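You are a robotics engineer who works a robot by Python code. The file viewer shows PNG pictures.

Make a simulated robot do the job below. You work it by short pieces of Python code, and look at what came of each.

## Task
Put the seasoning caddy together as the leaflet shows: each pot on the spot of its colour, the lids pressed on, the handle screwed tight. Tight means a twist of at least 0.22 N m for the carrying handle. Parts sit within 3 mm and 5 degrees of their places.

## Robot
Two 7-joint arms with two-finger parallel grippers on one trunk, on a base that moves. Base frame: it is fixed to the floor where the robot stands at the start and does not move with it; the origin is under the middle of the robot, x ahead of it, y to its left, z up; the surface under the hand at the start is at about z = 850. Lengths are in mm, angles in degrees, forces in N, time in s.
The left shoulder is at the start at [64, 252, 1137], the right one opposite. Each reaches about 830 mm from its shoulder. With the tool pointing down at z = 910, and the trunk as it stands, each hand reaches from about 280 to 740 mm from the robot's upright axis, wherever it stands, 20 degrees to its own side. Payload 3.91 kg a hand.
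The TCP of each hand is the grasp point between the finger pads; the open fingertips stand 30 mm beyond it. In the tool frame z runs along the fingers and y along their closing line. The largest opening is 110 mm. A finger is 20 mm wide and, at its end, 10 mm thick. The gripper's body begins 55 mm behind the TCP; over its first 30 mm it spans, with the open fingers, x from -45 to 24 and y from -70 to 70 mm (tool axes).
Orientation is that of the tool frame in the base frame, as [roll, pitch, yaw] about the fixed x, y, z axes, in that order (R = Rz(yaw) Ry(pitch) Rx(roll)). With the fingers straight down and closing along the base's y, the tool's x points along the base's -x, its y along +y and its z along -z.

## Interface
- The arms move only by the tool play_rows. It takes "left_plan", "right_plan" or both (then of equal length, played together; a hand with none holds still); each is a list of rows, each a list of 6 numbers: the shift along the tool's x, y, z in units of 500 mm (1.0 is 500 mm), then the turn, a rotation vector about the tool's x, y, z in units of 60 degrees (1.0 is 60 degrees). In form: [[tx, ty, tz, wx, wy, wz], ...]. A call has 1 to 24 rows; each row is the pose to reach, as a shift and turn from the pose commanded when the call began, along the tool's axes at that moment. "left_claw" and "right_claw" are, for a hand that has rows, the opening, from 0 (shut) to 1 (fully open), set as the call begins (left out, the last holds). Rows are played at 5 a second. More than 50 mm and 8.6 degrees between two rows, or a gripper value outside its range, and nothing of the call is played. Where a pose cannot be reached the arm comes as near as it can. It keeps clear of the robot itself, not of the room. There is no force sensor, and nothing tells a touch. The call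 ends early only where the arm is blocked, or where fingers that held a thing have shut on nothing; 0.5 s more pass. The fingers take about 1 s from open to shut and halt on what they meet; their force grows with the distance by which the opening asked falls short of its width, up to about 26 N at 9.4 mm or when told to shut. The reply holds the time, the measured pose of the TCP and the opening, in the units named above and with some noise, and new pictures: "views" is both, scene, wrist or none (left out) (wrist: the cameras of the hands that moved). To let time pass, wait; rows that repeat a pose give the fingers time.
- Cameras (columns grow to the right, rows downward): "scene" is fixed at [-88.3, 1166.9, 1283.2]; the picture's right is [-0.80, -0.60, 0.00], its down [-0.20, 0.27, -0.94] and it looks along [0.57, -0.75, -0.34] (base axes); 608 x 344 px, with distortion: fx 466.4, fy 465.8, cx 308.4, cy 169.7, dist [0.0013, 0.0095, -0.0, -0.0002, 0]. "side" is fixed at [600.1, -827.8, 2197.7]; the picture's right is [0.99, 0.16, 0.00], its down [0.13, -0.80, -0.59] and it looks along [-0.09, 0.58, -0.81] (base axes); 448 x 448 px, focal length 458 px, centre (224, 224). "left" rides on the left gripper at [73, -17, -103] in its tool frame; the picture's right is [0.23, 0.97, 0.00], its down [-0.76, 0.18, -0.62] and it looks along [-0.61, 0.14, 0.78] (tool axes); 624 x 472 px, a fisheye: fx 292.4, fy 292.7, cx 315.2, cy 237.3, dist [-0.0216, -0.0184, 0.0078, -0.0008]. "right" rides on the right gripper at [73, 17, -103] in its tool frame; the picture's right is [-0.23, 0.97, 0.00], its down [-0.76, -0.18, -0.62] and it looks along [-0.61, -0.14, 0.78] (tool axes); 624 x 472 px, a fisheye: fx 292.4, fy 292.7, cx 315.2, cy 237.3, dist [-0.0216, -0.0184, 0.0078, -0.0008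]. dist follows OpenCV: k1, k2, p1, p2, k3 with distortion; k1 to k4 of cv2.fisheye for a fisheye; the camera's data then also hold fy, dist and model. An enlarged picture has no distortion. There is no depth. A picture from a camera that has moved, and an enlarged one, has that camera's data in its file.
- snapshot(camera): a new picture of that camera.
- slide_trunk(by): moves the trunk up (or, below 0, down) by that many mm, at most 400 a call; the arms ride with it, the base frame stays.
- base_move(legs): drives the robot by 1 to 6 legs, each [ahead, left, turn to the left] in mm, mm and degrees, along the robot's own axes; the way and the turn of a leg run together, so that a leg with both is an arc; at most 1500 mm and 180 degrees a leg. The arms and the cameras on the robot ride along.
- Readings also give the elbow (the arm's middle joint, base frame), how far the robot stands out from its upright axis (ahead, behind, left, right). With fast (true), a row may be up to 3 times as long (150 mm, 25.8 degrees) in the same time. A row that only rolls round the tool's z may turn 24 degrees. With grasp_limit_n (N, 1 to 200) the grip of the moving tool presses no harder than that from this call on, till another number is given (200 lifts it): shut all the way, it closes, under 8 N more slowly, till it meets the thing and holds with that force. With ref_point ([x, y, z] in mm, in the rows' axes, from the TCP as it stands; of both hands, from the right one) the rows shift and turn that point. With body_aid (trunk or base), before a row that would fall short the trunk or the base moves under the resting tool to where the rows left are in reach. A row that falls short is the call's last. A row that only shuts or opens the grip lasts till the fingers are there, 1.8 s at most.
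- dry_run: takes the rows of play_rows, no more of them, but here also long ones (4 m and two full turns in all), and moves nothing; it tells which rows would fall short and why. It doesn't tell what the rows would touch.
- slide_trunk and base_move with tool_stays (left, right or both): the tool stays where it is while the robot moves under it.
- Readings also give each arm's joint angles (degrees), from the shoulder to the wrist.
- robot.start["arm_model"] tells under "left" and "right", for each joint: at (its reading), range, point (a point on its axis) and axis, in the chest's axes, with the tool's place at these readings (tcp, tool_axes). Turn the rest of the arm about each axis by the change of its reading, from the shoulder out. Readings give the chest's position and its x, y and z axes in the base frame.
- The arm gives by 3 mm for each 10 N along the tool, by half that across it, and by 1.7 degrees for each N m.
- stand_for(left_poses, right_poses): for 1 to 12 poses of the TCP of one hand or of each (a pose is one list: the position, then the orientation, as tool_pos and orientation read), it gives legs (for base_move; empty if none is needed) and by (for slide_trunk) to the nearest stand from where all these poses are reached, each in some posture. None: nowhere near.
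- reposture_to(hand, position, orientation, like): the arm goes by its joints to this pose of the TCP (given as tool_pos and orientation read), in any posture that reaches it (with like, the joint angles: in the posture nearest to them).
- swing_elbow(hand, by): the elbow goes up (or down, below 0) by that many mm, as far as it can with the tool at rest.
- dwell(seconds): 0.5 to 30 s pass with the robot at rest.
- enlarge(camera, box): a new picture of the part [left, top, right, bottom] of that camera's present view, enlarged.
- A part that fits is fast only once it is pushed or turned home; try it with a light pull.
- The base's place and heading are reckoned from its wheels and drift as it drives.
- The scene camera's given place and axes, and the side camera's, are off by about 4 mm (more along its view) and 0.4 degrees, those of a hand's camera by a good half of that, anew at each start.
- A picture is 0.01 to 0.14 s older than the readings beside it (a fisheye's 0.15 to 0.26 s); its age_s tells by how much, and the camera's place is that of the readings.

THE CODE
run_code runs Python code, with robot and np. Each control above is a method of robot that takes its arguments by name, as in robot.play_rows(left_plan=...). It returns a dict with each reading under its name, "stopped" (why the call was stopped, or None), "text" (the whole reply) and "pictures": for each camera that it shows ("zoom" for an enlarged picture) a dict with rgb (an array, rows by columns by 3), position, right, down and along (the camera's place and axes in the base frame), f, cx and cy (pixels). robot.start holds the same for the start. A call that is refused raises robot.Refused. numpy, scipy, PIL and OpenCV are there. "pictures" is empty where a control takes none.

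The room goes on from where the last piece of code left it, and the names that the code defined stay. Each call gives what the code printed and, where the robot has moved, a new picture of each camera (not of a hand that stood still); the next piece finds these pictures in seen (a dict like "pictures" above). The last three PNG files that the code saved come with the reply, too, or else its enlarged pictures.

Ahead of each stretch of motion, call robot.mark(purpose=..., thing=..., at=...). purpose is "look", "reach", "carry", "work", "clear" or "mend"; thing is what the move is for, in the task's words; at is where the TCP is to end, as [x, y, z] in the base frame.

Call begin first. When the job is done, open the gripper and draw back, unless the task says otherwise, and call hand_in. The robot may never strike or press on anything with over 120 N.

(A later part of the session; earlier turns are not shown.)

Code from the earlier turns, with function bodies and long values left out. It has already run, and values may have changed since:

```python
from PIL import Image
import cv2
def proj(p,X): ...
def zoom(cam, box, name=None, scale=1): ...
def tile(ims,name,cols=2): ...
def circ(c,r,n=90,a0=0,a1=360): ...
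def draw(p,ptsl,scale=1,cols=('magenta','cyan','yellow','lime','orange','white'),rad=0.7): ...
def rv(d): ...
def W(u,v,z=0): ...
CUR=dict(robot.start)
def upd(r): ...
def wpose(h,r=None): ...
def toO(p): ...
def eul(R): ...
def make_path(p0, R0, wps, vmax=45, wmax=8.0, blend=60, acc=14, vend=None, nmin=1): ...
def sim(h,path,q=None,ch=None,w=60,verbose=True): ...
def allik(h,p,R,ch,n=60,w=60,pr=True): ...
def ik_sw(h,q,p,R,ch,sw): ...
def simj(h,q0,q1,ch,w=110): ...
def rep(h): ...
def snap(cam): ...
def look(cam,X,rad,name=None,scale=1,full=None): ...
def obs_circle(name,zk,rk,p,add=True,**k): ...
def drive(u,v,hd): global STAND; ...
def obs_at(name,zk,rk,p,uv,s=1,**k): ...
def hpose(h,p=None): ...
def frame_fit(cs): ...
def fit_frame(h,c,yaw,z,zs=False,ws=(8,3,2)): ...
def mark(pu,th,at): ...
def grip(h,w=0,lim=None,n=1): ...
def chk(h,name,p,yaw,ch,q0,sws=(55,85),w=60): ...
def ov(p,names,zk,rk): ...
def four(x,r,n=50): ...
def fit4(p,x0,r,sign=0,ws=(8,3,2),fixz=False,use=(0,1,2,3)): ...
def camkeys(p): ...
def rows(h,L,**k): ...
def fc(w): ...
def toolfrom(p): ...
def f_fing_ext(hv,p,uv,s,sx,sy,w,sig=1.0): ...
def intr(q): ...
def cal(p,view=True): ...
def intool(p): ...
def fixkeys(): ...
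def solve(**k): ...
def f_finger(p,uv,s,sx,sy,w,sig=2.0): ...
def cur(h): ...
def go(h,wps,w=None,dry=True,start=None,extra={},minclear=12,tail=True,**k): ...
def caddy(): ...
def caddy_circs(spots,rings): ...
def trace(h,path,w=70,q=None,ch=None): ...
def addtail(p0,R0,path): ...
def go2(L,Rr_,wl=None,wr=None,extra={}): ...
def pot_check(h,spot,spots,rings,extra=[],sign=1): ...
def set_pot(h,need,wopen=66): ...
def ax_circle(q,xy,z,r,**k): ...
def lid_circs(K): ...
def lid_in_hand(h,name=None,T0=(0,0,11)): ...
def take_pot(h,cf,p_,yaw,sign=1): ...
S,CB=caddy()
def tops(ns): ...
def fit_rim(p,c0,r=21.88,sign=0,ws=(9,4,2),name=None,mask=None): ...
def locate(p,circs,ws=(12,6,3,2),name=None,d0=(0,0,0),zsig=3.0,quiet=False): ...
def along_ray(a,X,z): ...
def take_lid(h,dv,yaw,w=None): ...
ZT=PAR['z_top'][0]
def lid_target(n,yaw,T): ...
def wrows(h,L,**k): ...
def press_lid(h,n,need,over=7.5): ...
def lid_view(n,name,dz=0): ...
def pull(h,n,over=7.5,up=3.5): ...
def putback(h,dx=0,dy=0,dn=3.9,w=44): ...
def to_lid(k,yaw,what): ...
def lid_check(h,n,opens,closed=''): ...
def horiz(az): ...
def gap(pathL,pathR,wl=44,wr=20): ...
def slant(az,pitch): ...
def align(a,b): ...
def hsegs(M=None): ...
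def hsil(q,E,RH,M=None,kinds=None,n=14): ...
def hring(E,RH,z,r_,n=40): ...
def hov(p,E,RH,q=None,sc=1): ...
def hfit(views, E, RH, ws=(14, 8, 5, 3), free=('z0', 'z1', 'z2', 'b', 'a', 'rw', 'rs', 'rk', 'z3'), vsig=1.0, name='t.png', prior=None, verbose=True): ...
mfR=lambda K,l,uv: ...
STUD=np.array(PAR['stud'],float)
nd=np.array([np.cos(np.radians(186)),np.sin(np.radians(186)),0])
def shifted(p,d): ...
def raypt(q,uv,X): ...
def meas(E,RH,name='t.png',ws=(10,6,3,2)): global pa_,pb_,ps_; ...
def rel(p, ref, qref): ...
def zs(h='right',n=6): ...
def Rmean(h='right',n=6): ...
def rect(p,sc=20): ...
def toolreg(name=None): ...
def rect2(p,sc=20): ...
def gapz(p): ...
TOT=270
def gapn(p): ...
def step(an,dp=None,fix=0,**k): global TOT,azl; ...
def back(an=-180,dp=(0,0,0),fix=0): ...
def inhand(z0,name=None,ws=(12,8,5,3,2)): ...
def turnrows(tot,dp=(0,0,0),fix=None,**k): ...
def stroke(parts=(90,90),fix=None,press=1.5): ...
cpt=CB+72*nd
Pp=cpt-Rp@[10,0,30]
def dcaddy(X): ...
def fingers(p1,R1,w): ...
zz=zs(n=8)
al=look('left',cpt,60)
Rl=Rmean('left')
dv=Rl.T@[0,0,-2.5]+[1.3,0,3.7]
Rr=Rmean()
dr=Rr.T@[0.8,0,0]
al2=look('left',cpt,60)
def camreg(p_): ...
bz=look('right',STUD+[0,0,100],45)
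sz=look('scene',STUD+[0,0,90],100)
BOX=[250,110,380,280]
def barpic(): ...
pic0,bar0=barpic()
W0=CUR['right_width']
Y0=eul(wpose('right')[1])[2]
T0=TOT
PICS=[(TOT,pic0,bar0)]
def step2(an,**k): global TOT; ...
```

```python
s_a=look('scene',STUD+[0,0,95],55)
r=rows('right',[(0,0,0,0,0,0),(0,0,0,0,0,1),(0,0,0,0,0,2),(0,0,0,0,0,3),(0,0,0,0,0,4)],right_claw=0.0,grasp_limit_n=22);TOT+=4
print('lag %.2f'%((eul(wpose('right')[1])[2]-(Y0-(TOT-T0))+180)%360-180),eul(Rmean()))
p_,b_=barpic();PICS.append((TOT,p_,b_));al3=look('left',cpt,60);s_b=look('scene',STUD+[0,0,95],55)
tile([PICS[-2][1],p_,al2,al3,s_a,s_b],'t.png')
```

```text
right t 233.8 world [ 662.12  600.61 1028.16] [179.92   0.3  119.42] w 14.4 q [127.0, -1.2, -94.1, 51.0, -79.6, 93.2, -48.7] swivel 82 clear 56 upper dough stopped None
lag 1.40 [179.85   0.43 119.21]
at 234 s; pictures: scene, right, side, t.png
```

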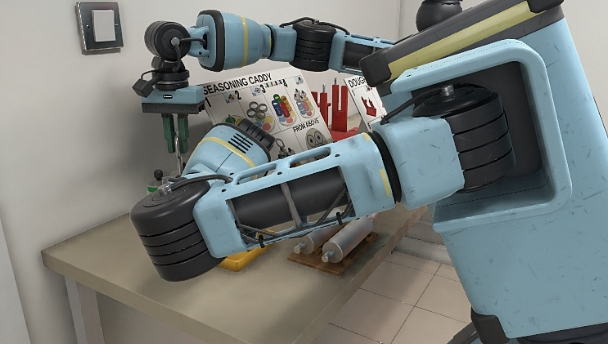

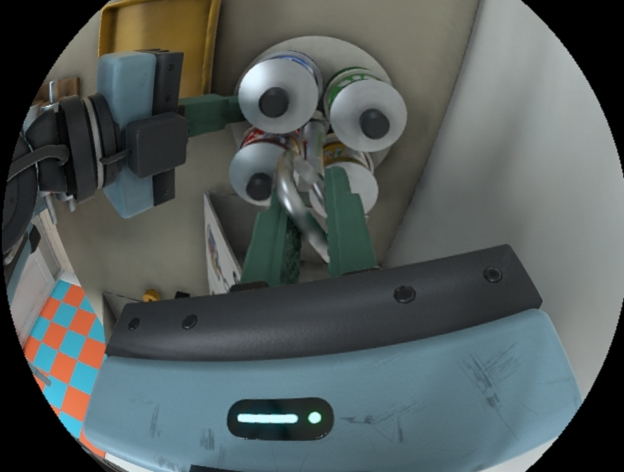

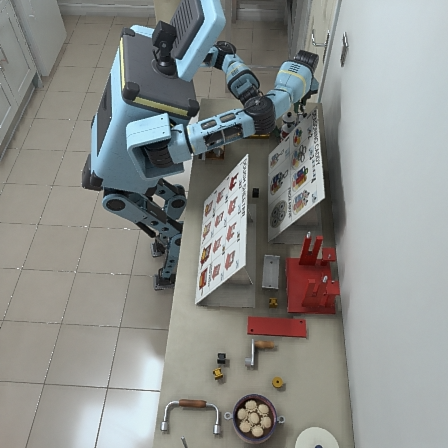

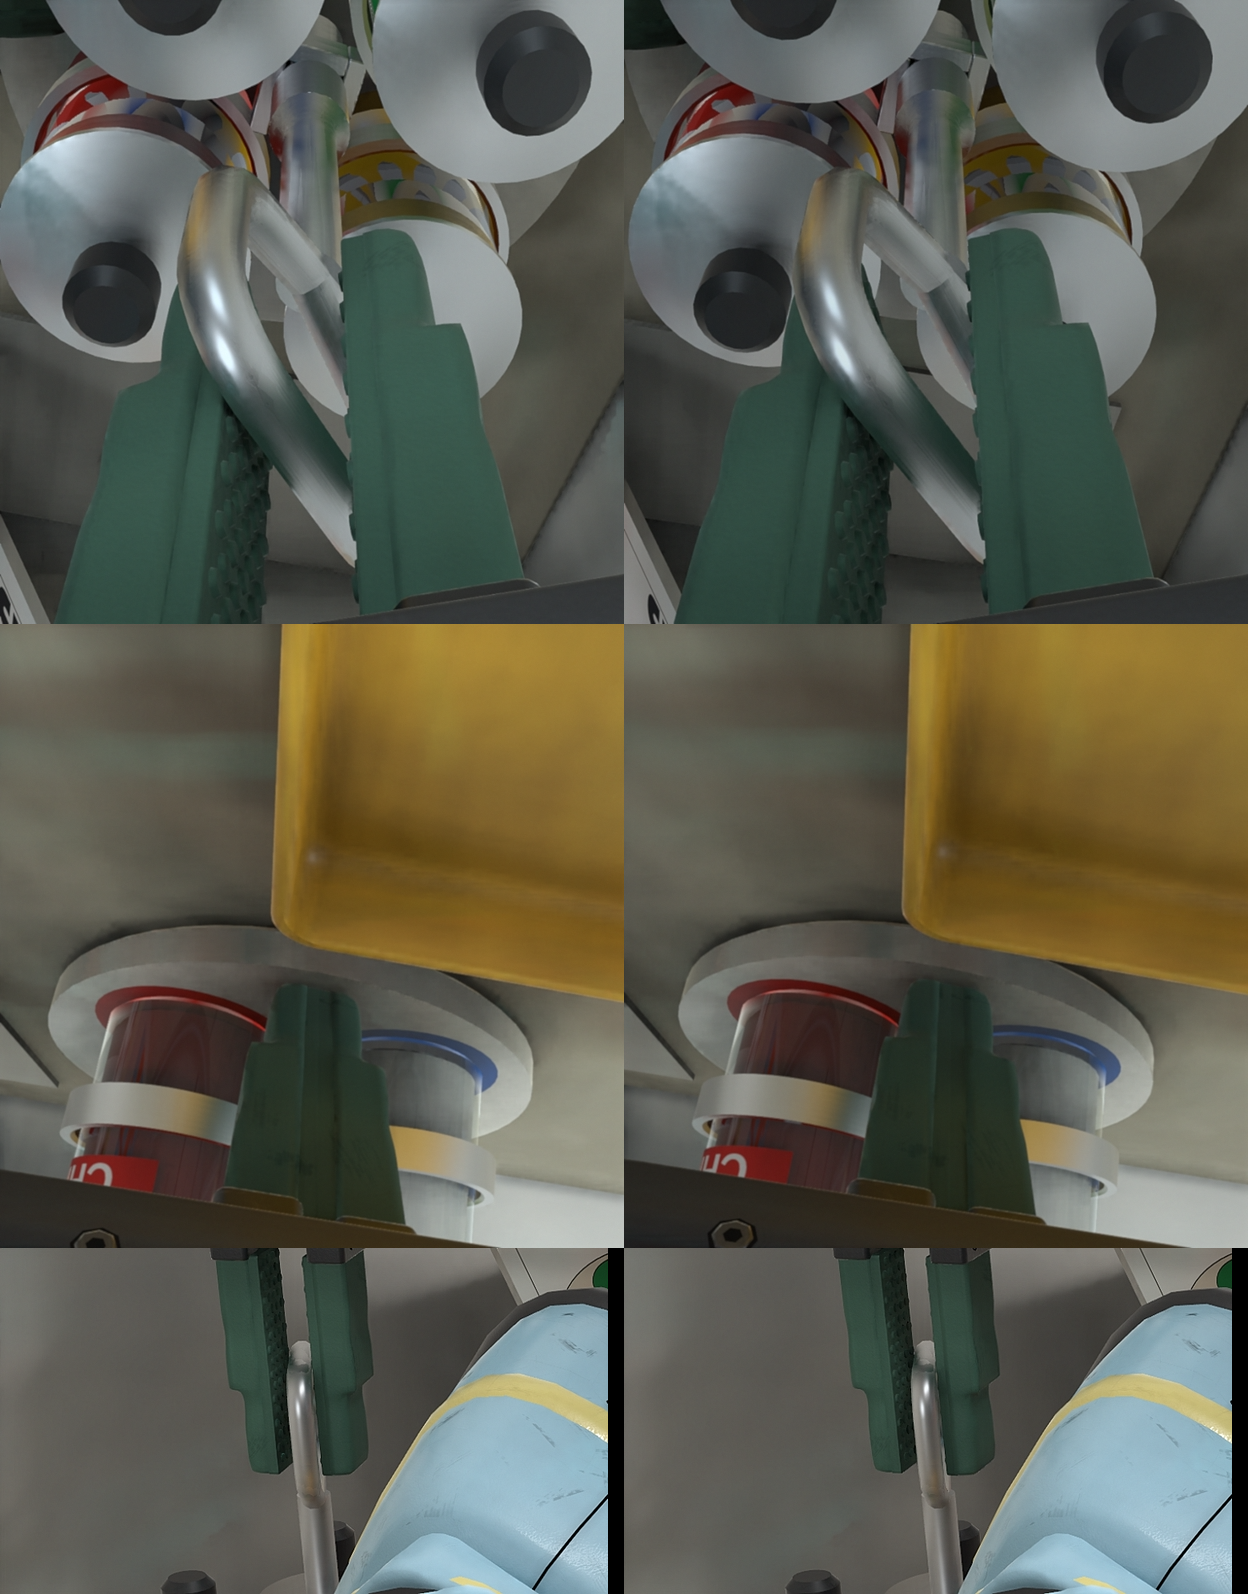

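```python
z_a=zs(n=8);mark('work','carrying handle',z_a+[0,0,2.5])
f0=zoom('scene',[130,110,232,215])
wrows('right',[(0,0,2),(0,0,2.5)]);print(zs(n=8)-z_a)
p2,_=barpic();al4=look('left',cpt,60);f1=zoom('scene',[130,110,232,215])
tile([p_,p2,al3,al4,f0,f1],'t.png')
```

```text
right t 234.3 world [ 662.15  600.11 1027.86] [179.82   0.4  119.12] w 14.5 q [127.1, -1.3, -94.2, 51.1, -79.6, 93.3, -48.4] swivel 82 clear 57 upper dough stopped None
[ 1.16  0.63 -0.4 ]
at 234 s; pictures: scene, side, t.png
```

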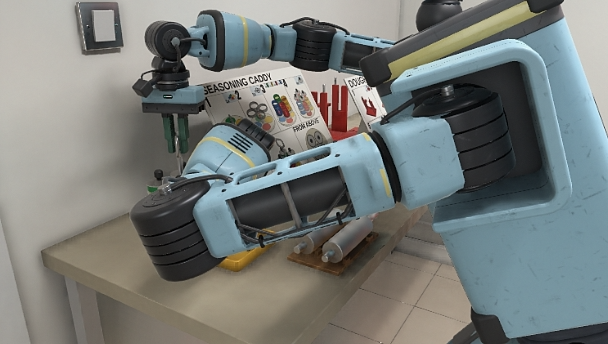

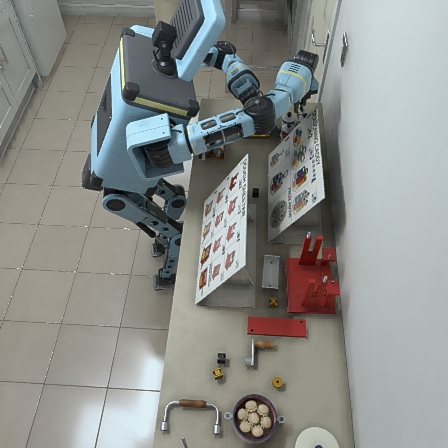

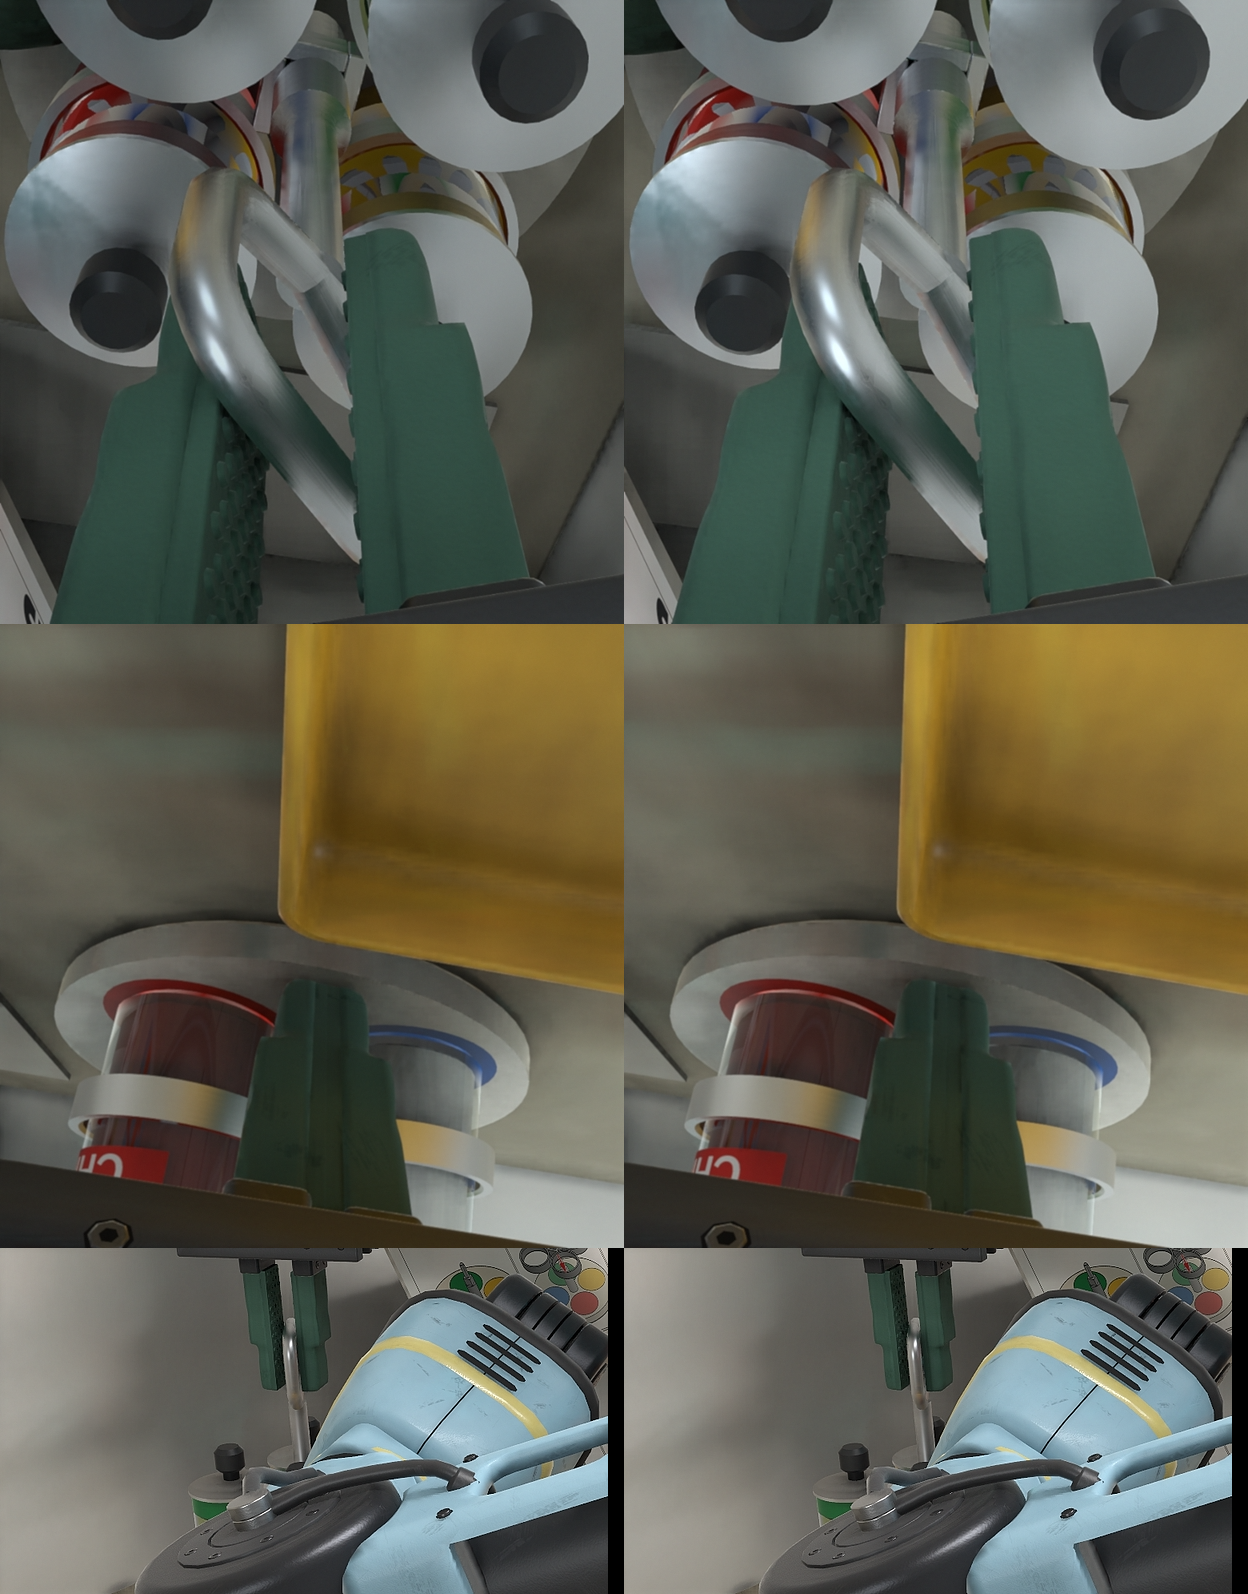

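```python
pl,Rl=cur('left');pr,Rr=cur('right')
PLf=np.r_[(CB+185*nd)[:2],965.];PRf=np.array([635.,575.,1175.])
pathL=addtail(pl,Rl,make_path(pl,Rl,[(pl-Rl[:,2]*35+[0,0,8],Rl),(PLf,Rl)],blend=25))
pathR=addtail(pr,Rr,make_path(pr,Rr,[(pr+[0,0,75],Rr),(PRf,Rr)],blend=25))
g_=gap(pathL,pathR,44,54);sim('left',pathL,w=44);sim('right',pathR,w=54);assert g_>25
mark('clear','carrying handle',PRf)
grip('right',54,lim=200)
pathL=[pathL[0]]+pathL[1:]
r=go2((pl,Rl,pathL[:3]+pathL[3:]),(pr,Rr,pathR))
```

```text
arm gap [53, 62, 83, 115, 136, 149, 154, 154]
sim left n 8 err 0.1 clear 70 ('body', 'leaf', 0) q [101.  27. -79. 134.  46. -99.  82.] elbow [ 404.  838. 1060.]
sim right n 8 err 0.1 clear 58 ('upper', 'dough', 0) q [140.  -0. -88.  50. -73. 106. -48.] elbow [ 541.  254. 1272.]
right t 235.4 world [ 660.5   600.94 1031.06] [179.92   0.2  118.02] w 54.3 q [127.2, -1.4, -94.0, 50.6, -79.4, 93.4, -47.5] swivel 82 clear 58 upper dough stopped None
sim left n 8 err 0.1 clear 70 ('body', 'leaf', 0) q [101.  27. -79. 134.  46. -99.  82.] elbow [ 403.  838. 1060.]
sim right n 8 err 0.0 clear 59 ('upper', 'dough', 0) q [140.  -0. -88.  50. -73. 106. -48.] elbow [ 541.  255. 1272.]
left t 237.3 world [478.22 581.62 963.01] [-179.79   35.19 -177.07] w 0.0 q [100.7, 27.2, -79.3, 133.8, 46.0, -99.0, 82.0] swivel 104 clear 131 fing leaf stopped None
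right t 237.3 world [ 636.65  575.85 1176.97] [-179.98    0.1   118.02] w 54.3 q [141.0, -0.4, -89.6, 49.0, -71.5, 105.8, -47.4] swivel 80 clear 101 upper dough stopped None
at 237 s; pictures: scene, right, left, side
```

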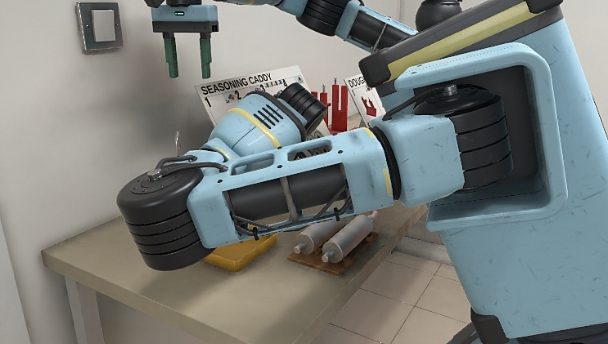

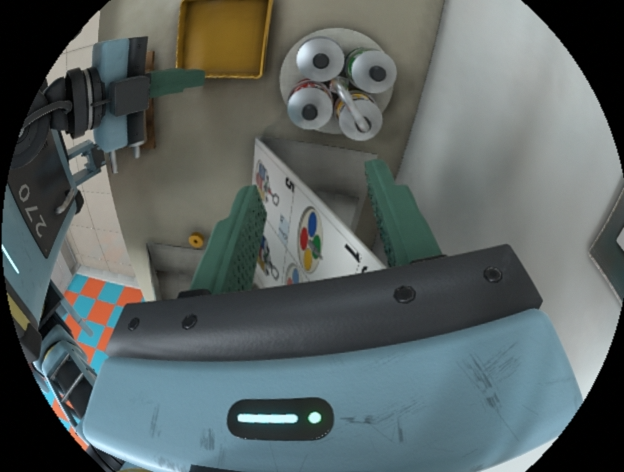

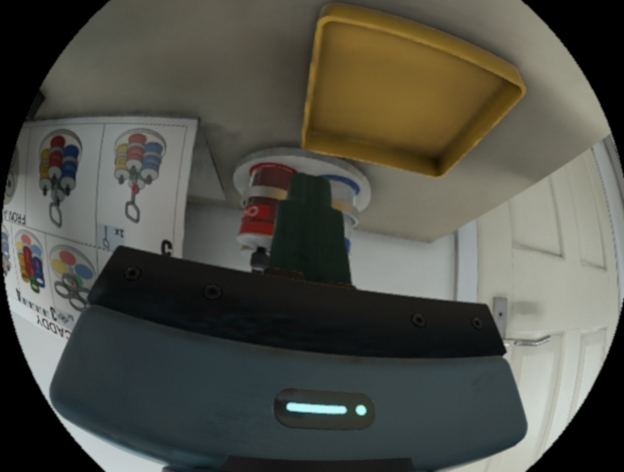

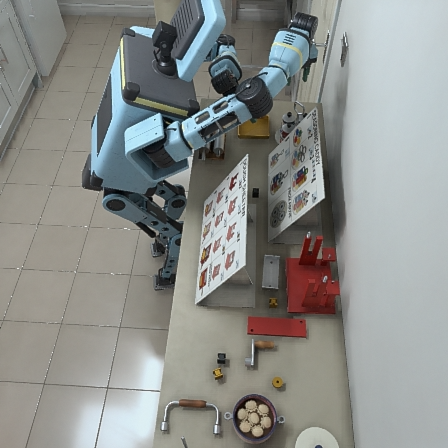

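```python
mark('clear','caddy base',PLf)
grip('left',70,lim=200)
fa=look('left',CB+[0,0,40],95,'fa.png',2);fb=look('right',CB+[0,0,50],100,'fb.png',2)
db=locate(fb,[(CB,79.9,-1)],zsig=1,ws=(6,4,3,2))
for K in 'RYBG':
    c=np.r_[S['s'+K][:2],ZT+2];d=locate(fb,[(c,26.5,-1),(c+[0,0,22],9.0,1)],d0=db,zsig=0.2,ws=(8,5,3,2),quiet=True);print(K,'lid off spot',(d-db).round(2),np.linalg.norm((d-db)[:2]).round(2))
lf=look('left',W(640,330,890),110);tile([Image.fromarray(lf['rgb'][::-1,::-1]),Image.fromarray(look('left',STUD,25)['rgb'][::-1,::-1]),look('side',STUD+[0,0,30],110)],'t.png')
```

```text
left t 238.3 world [478.32 581.62 963.11] [-179.79   35.19 -177.07] w 69.6 q [100.7, 27.2, -79.3, 133.7, 46.1, -99.0, 82.0] swivel 104 clear 111 fing leaf stopped None
right shift [ 2.07 -2.81 -0.29] [87]
R lid off spot [-2.01  2.    0.02] 2.84
Y lid off spot [-1.84 -2.04  0.13] 2.74
B lid off spot [ 0.61  0.97 -0.04] 1.14
G lid off spot [ 0.93 -1.06  0.01] 1.41
at 238 s; pictures: scene, left, side, fa.png, fb.png, t.png
```

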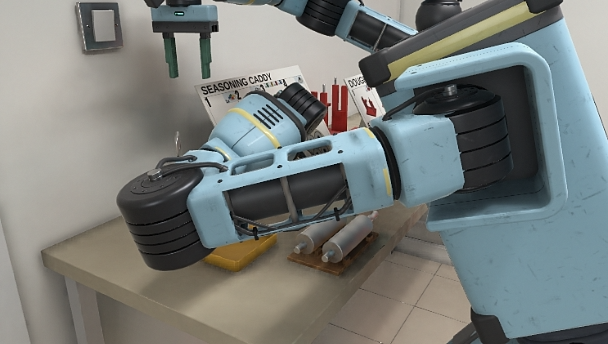

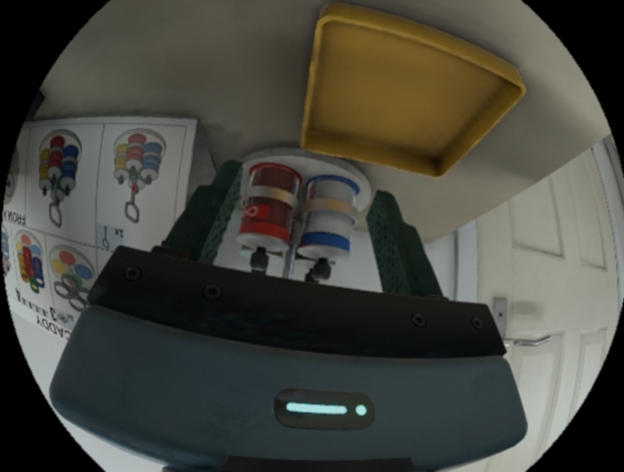

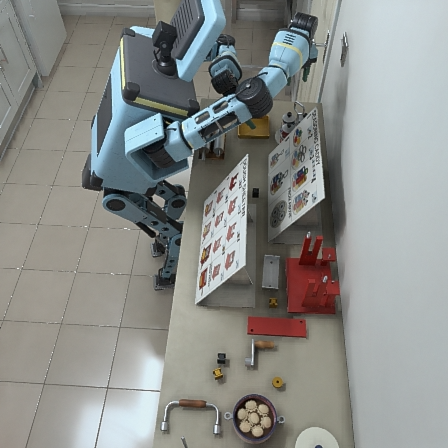

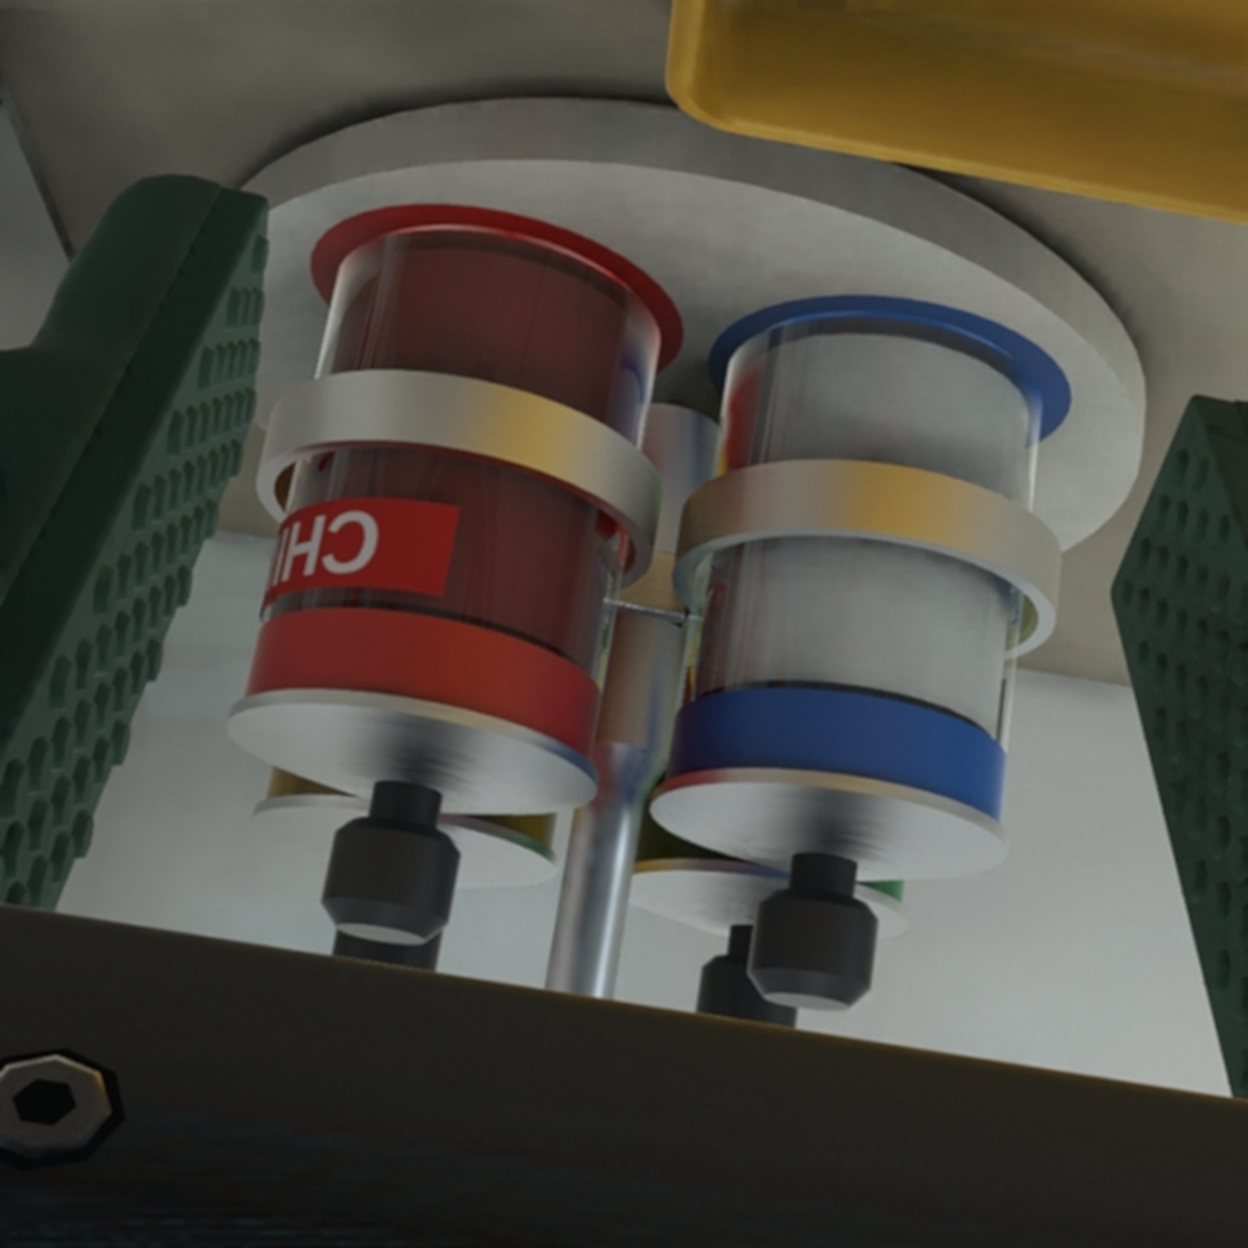

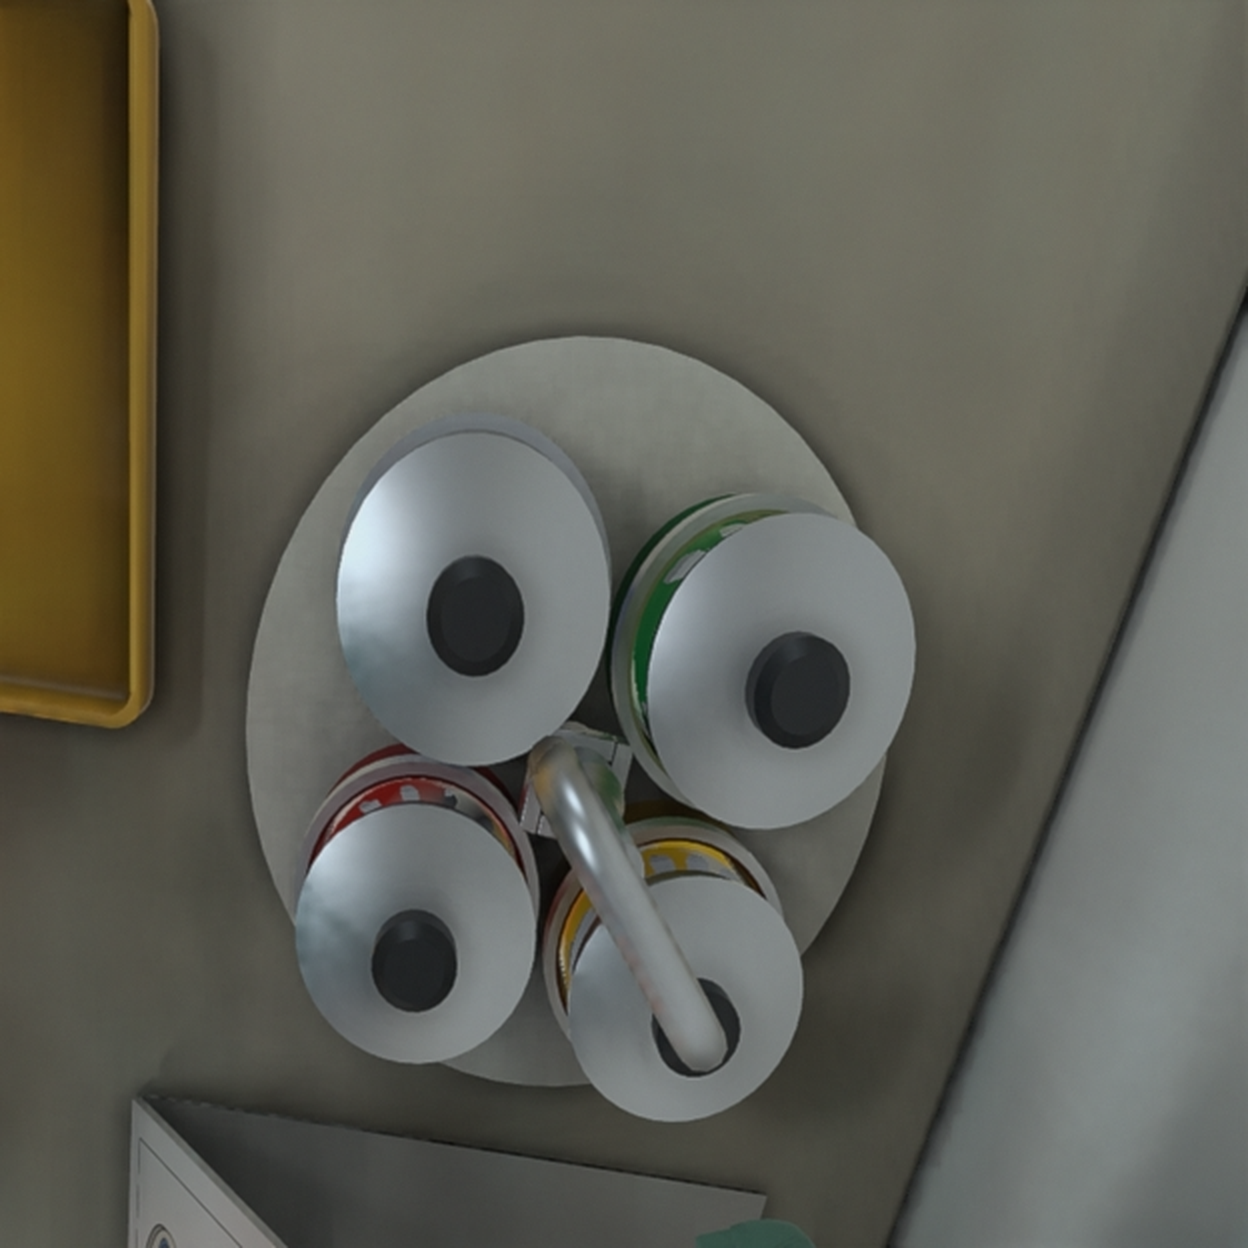

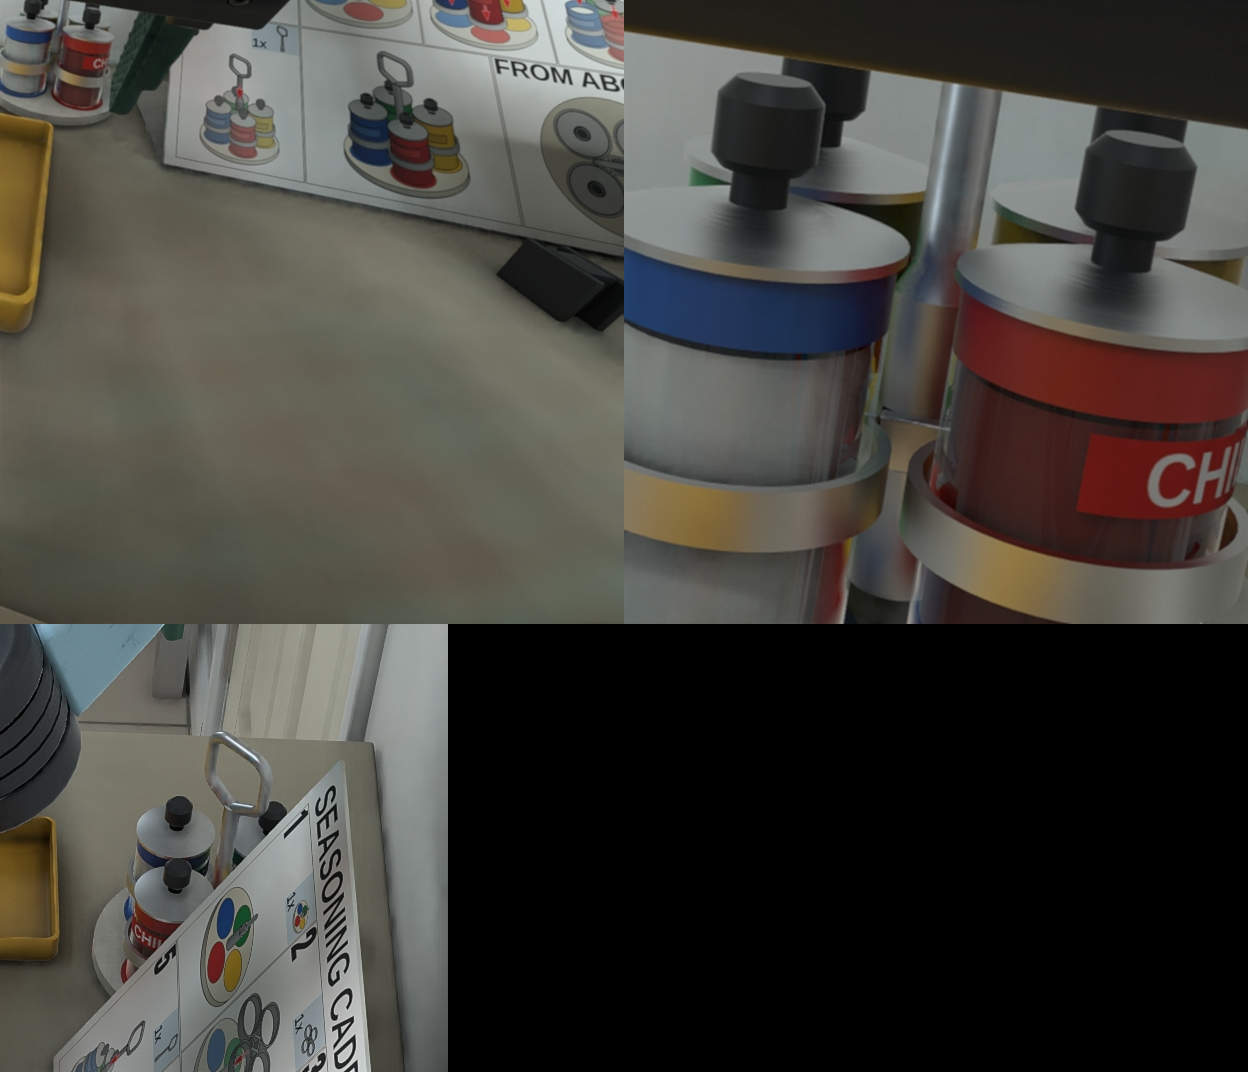

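```python
da=locate(fa,[(CB,79.9,0)],zsig=1,ws=(6,4,3,2))
res={}
for K in 'RB':
    ds=locate(fa,[(S['s'+K],28.87,1)],d0=da,zsig=0.02,ws=(5,3,2),quiet=True)
    dl=locate(fa,[(np.r_[S['s'+K][:2],ZT],26.5,-1)],d0=ds,zsig=0.02,ws=(5,3,2),quiet=True)
    dg=locate(fa,[(S['s'+K]+[0,0,26.8],29.52,0)],d0=ds,zsig=0.02,ws=(5,3,2),quiet=True)
    res[K]=(ds,dl,dg);print(K,'spot',(ds-da).round(2),'lid-spot',(dl-ds).round(2),'ring-spot',(dg-ds).round(2))
def angv(i): 
    v0=(S['sB']-S['sR'])[:2];v=v0+(res['B'][i]-res['R'][i])[:2];return np.degrees(np.arctan2(v[1],v[0])-np.arctan2(v0[1],v0[0]))
print('turn of spots, lids, rings',[round(angv(i),2) for i in range(3)])
lat=np.mean([np.cross(nd,res[K][0]-da)[2] for K in 'RB']);th=np.degrees(lat/31.2);print('base turn from lateral',th)
qf=cal(fa,False)
draw(fa,[proj(qf,np.vstack([circ(S['s'+K]+res[K][0],28.87,60) for K in 'RB']+[circ(CB+da,79.9,120)])),proj(qf,np.vstack([circ(S['s'+K]+res[K][0]+[0,0,z_],r_,60) for K in 'RB' for z_,r_ in[(0,25),(36.8,29.52),(73.8,26.5)]]))],2,rad=1).save('fa.png')
qg=cal(fb,False);SS={K:CB+rv([0,0,th])@(S['s'+K]-CB)+db for K in 'RYBG'}
draw(fb,[proj(qg,np.vstack([circ(SS[K],28.87,60) for K in SS]+[circ(CB+db,79.9,120)])),proj(qg,np.vstack([circ(SS[K]+[0,0,73.8],26.5,60) for K in SS]))],2,rad=1).save('fb.png')
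for K in 'RYBG':
    c=SS[K]+[0,0,73.8];d=locate(fb,[(c,26.5,-1),(c+[0,0,22],9.0,1)],zsig=0.2,ws=(8,5,3,2),quiet=True);print(K,'lid off spot',d.round(2))
```

```text
left shift [ 2.32 -0.86  1.28] [56]
R spot [-1.38  1.55 -0.01] lid-spot [-0.8   0.26  0.  ] ring-spot [-0.82 -0.09 -0.  ]
B spot [ 1.83  1.69 -0.  ] lid-spot [-0.87 -1.08 -0.  ] ring-spot [-0.43  0.02 -0.  ]
turn of spots, lids, rings [np.float64(-2.95), np.float64(-2.81), np.float64(-3.3)]
base turn from lateral -2.9146502693696394
R lid off spot [-0.3   0.55  0.02]
Y lid off spot [-0.38 -0.33  0.13]
B lid off spot [-0.84 -0.75 -0.04]
G lid off spot [-0.78  0.39  0.01]
at 238 s; pictures: fa.png, fb.png
```

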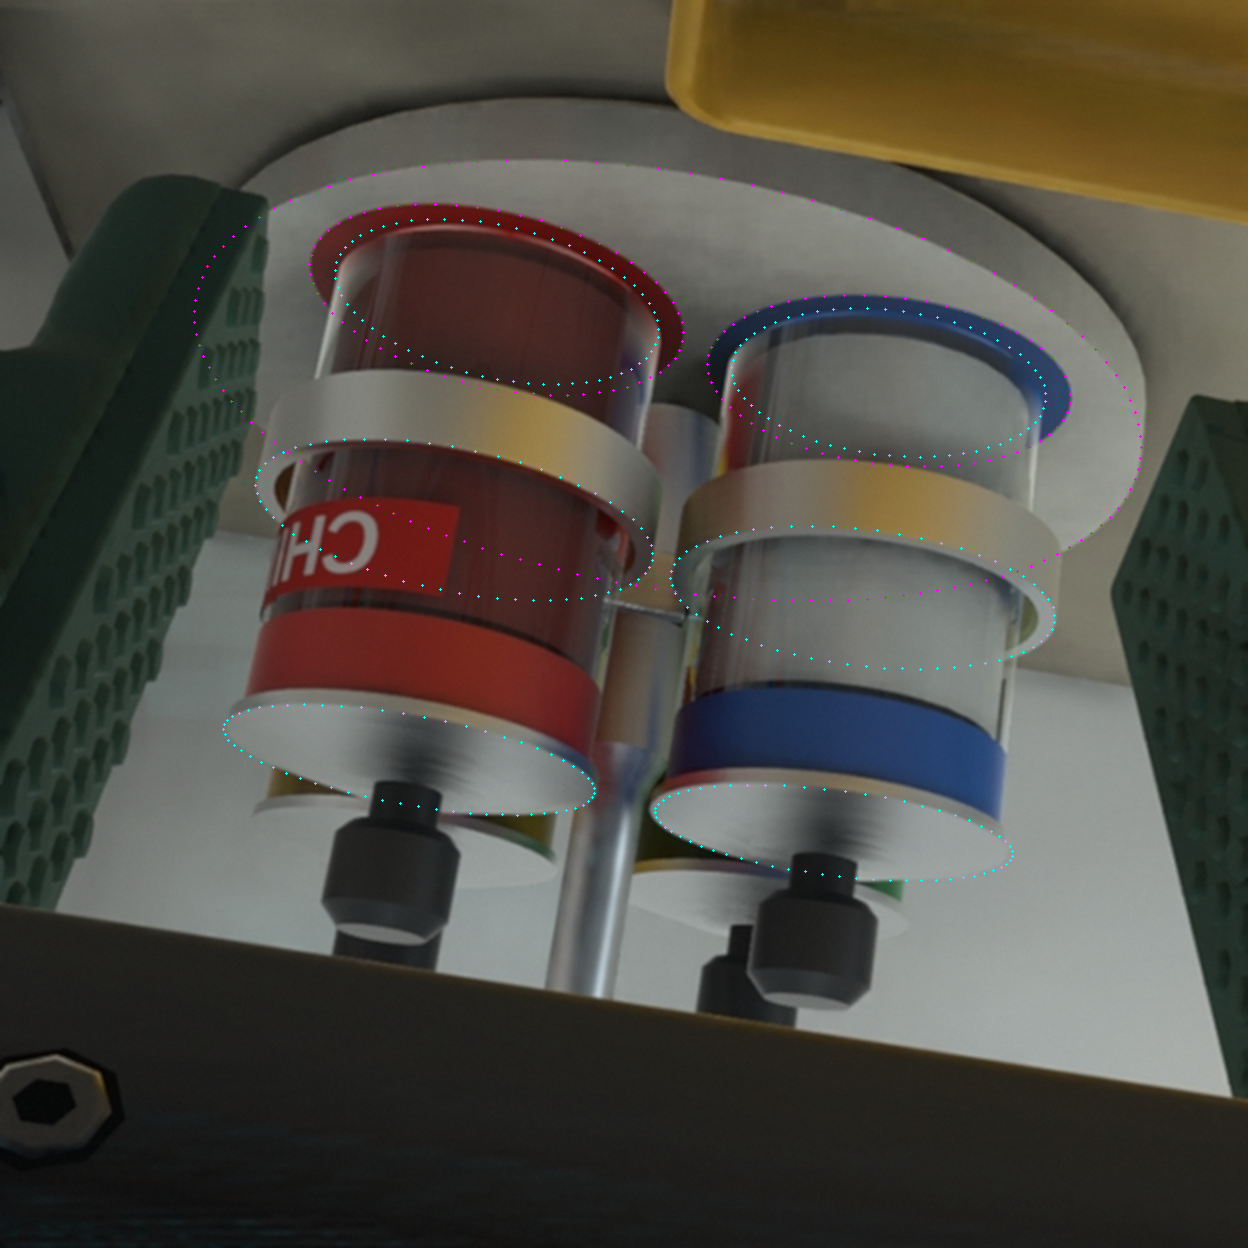

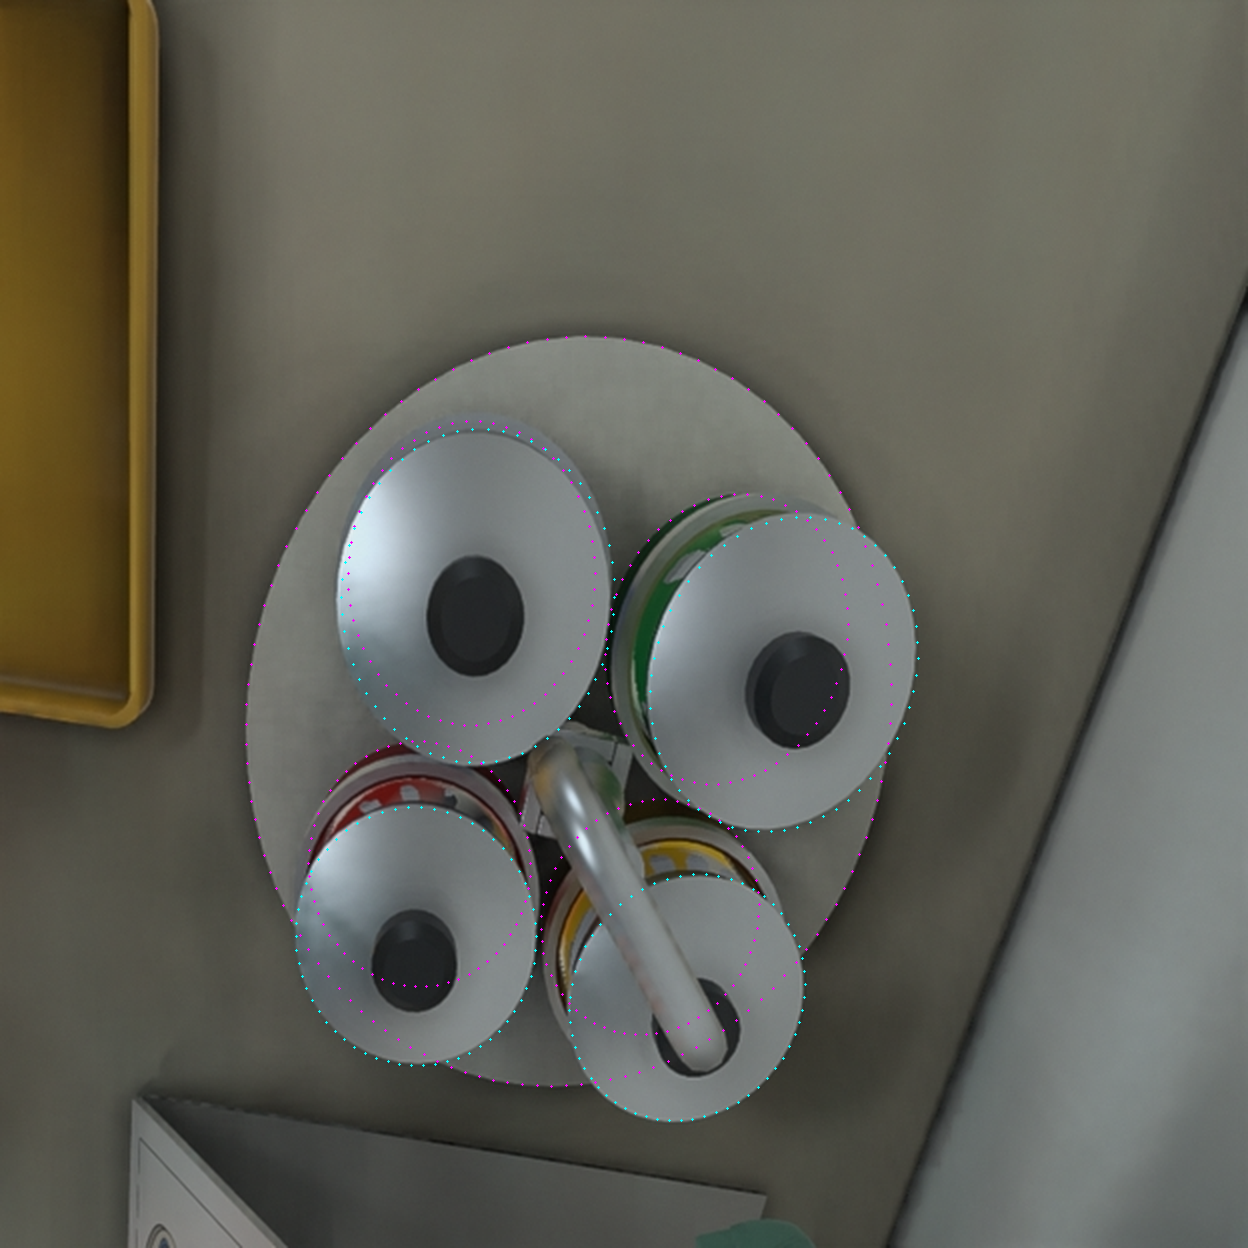

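Request:
hand_in()

```text
Handed in.
```

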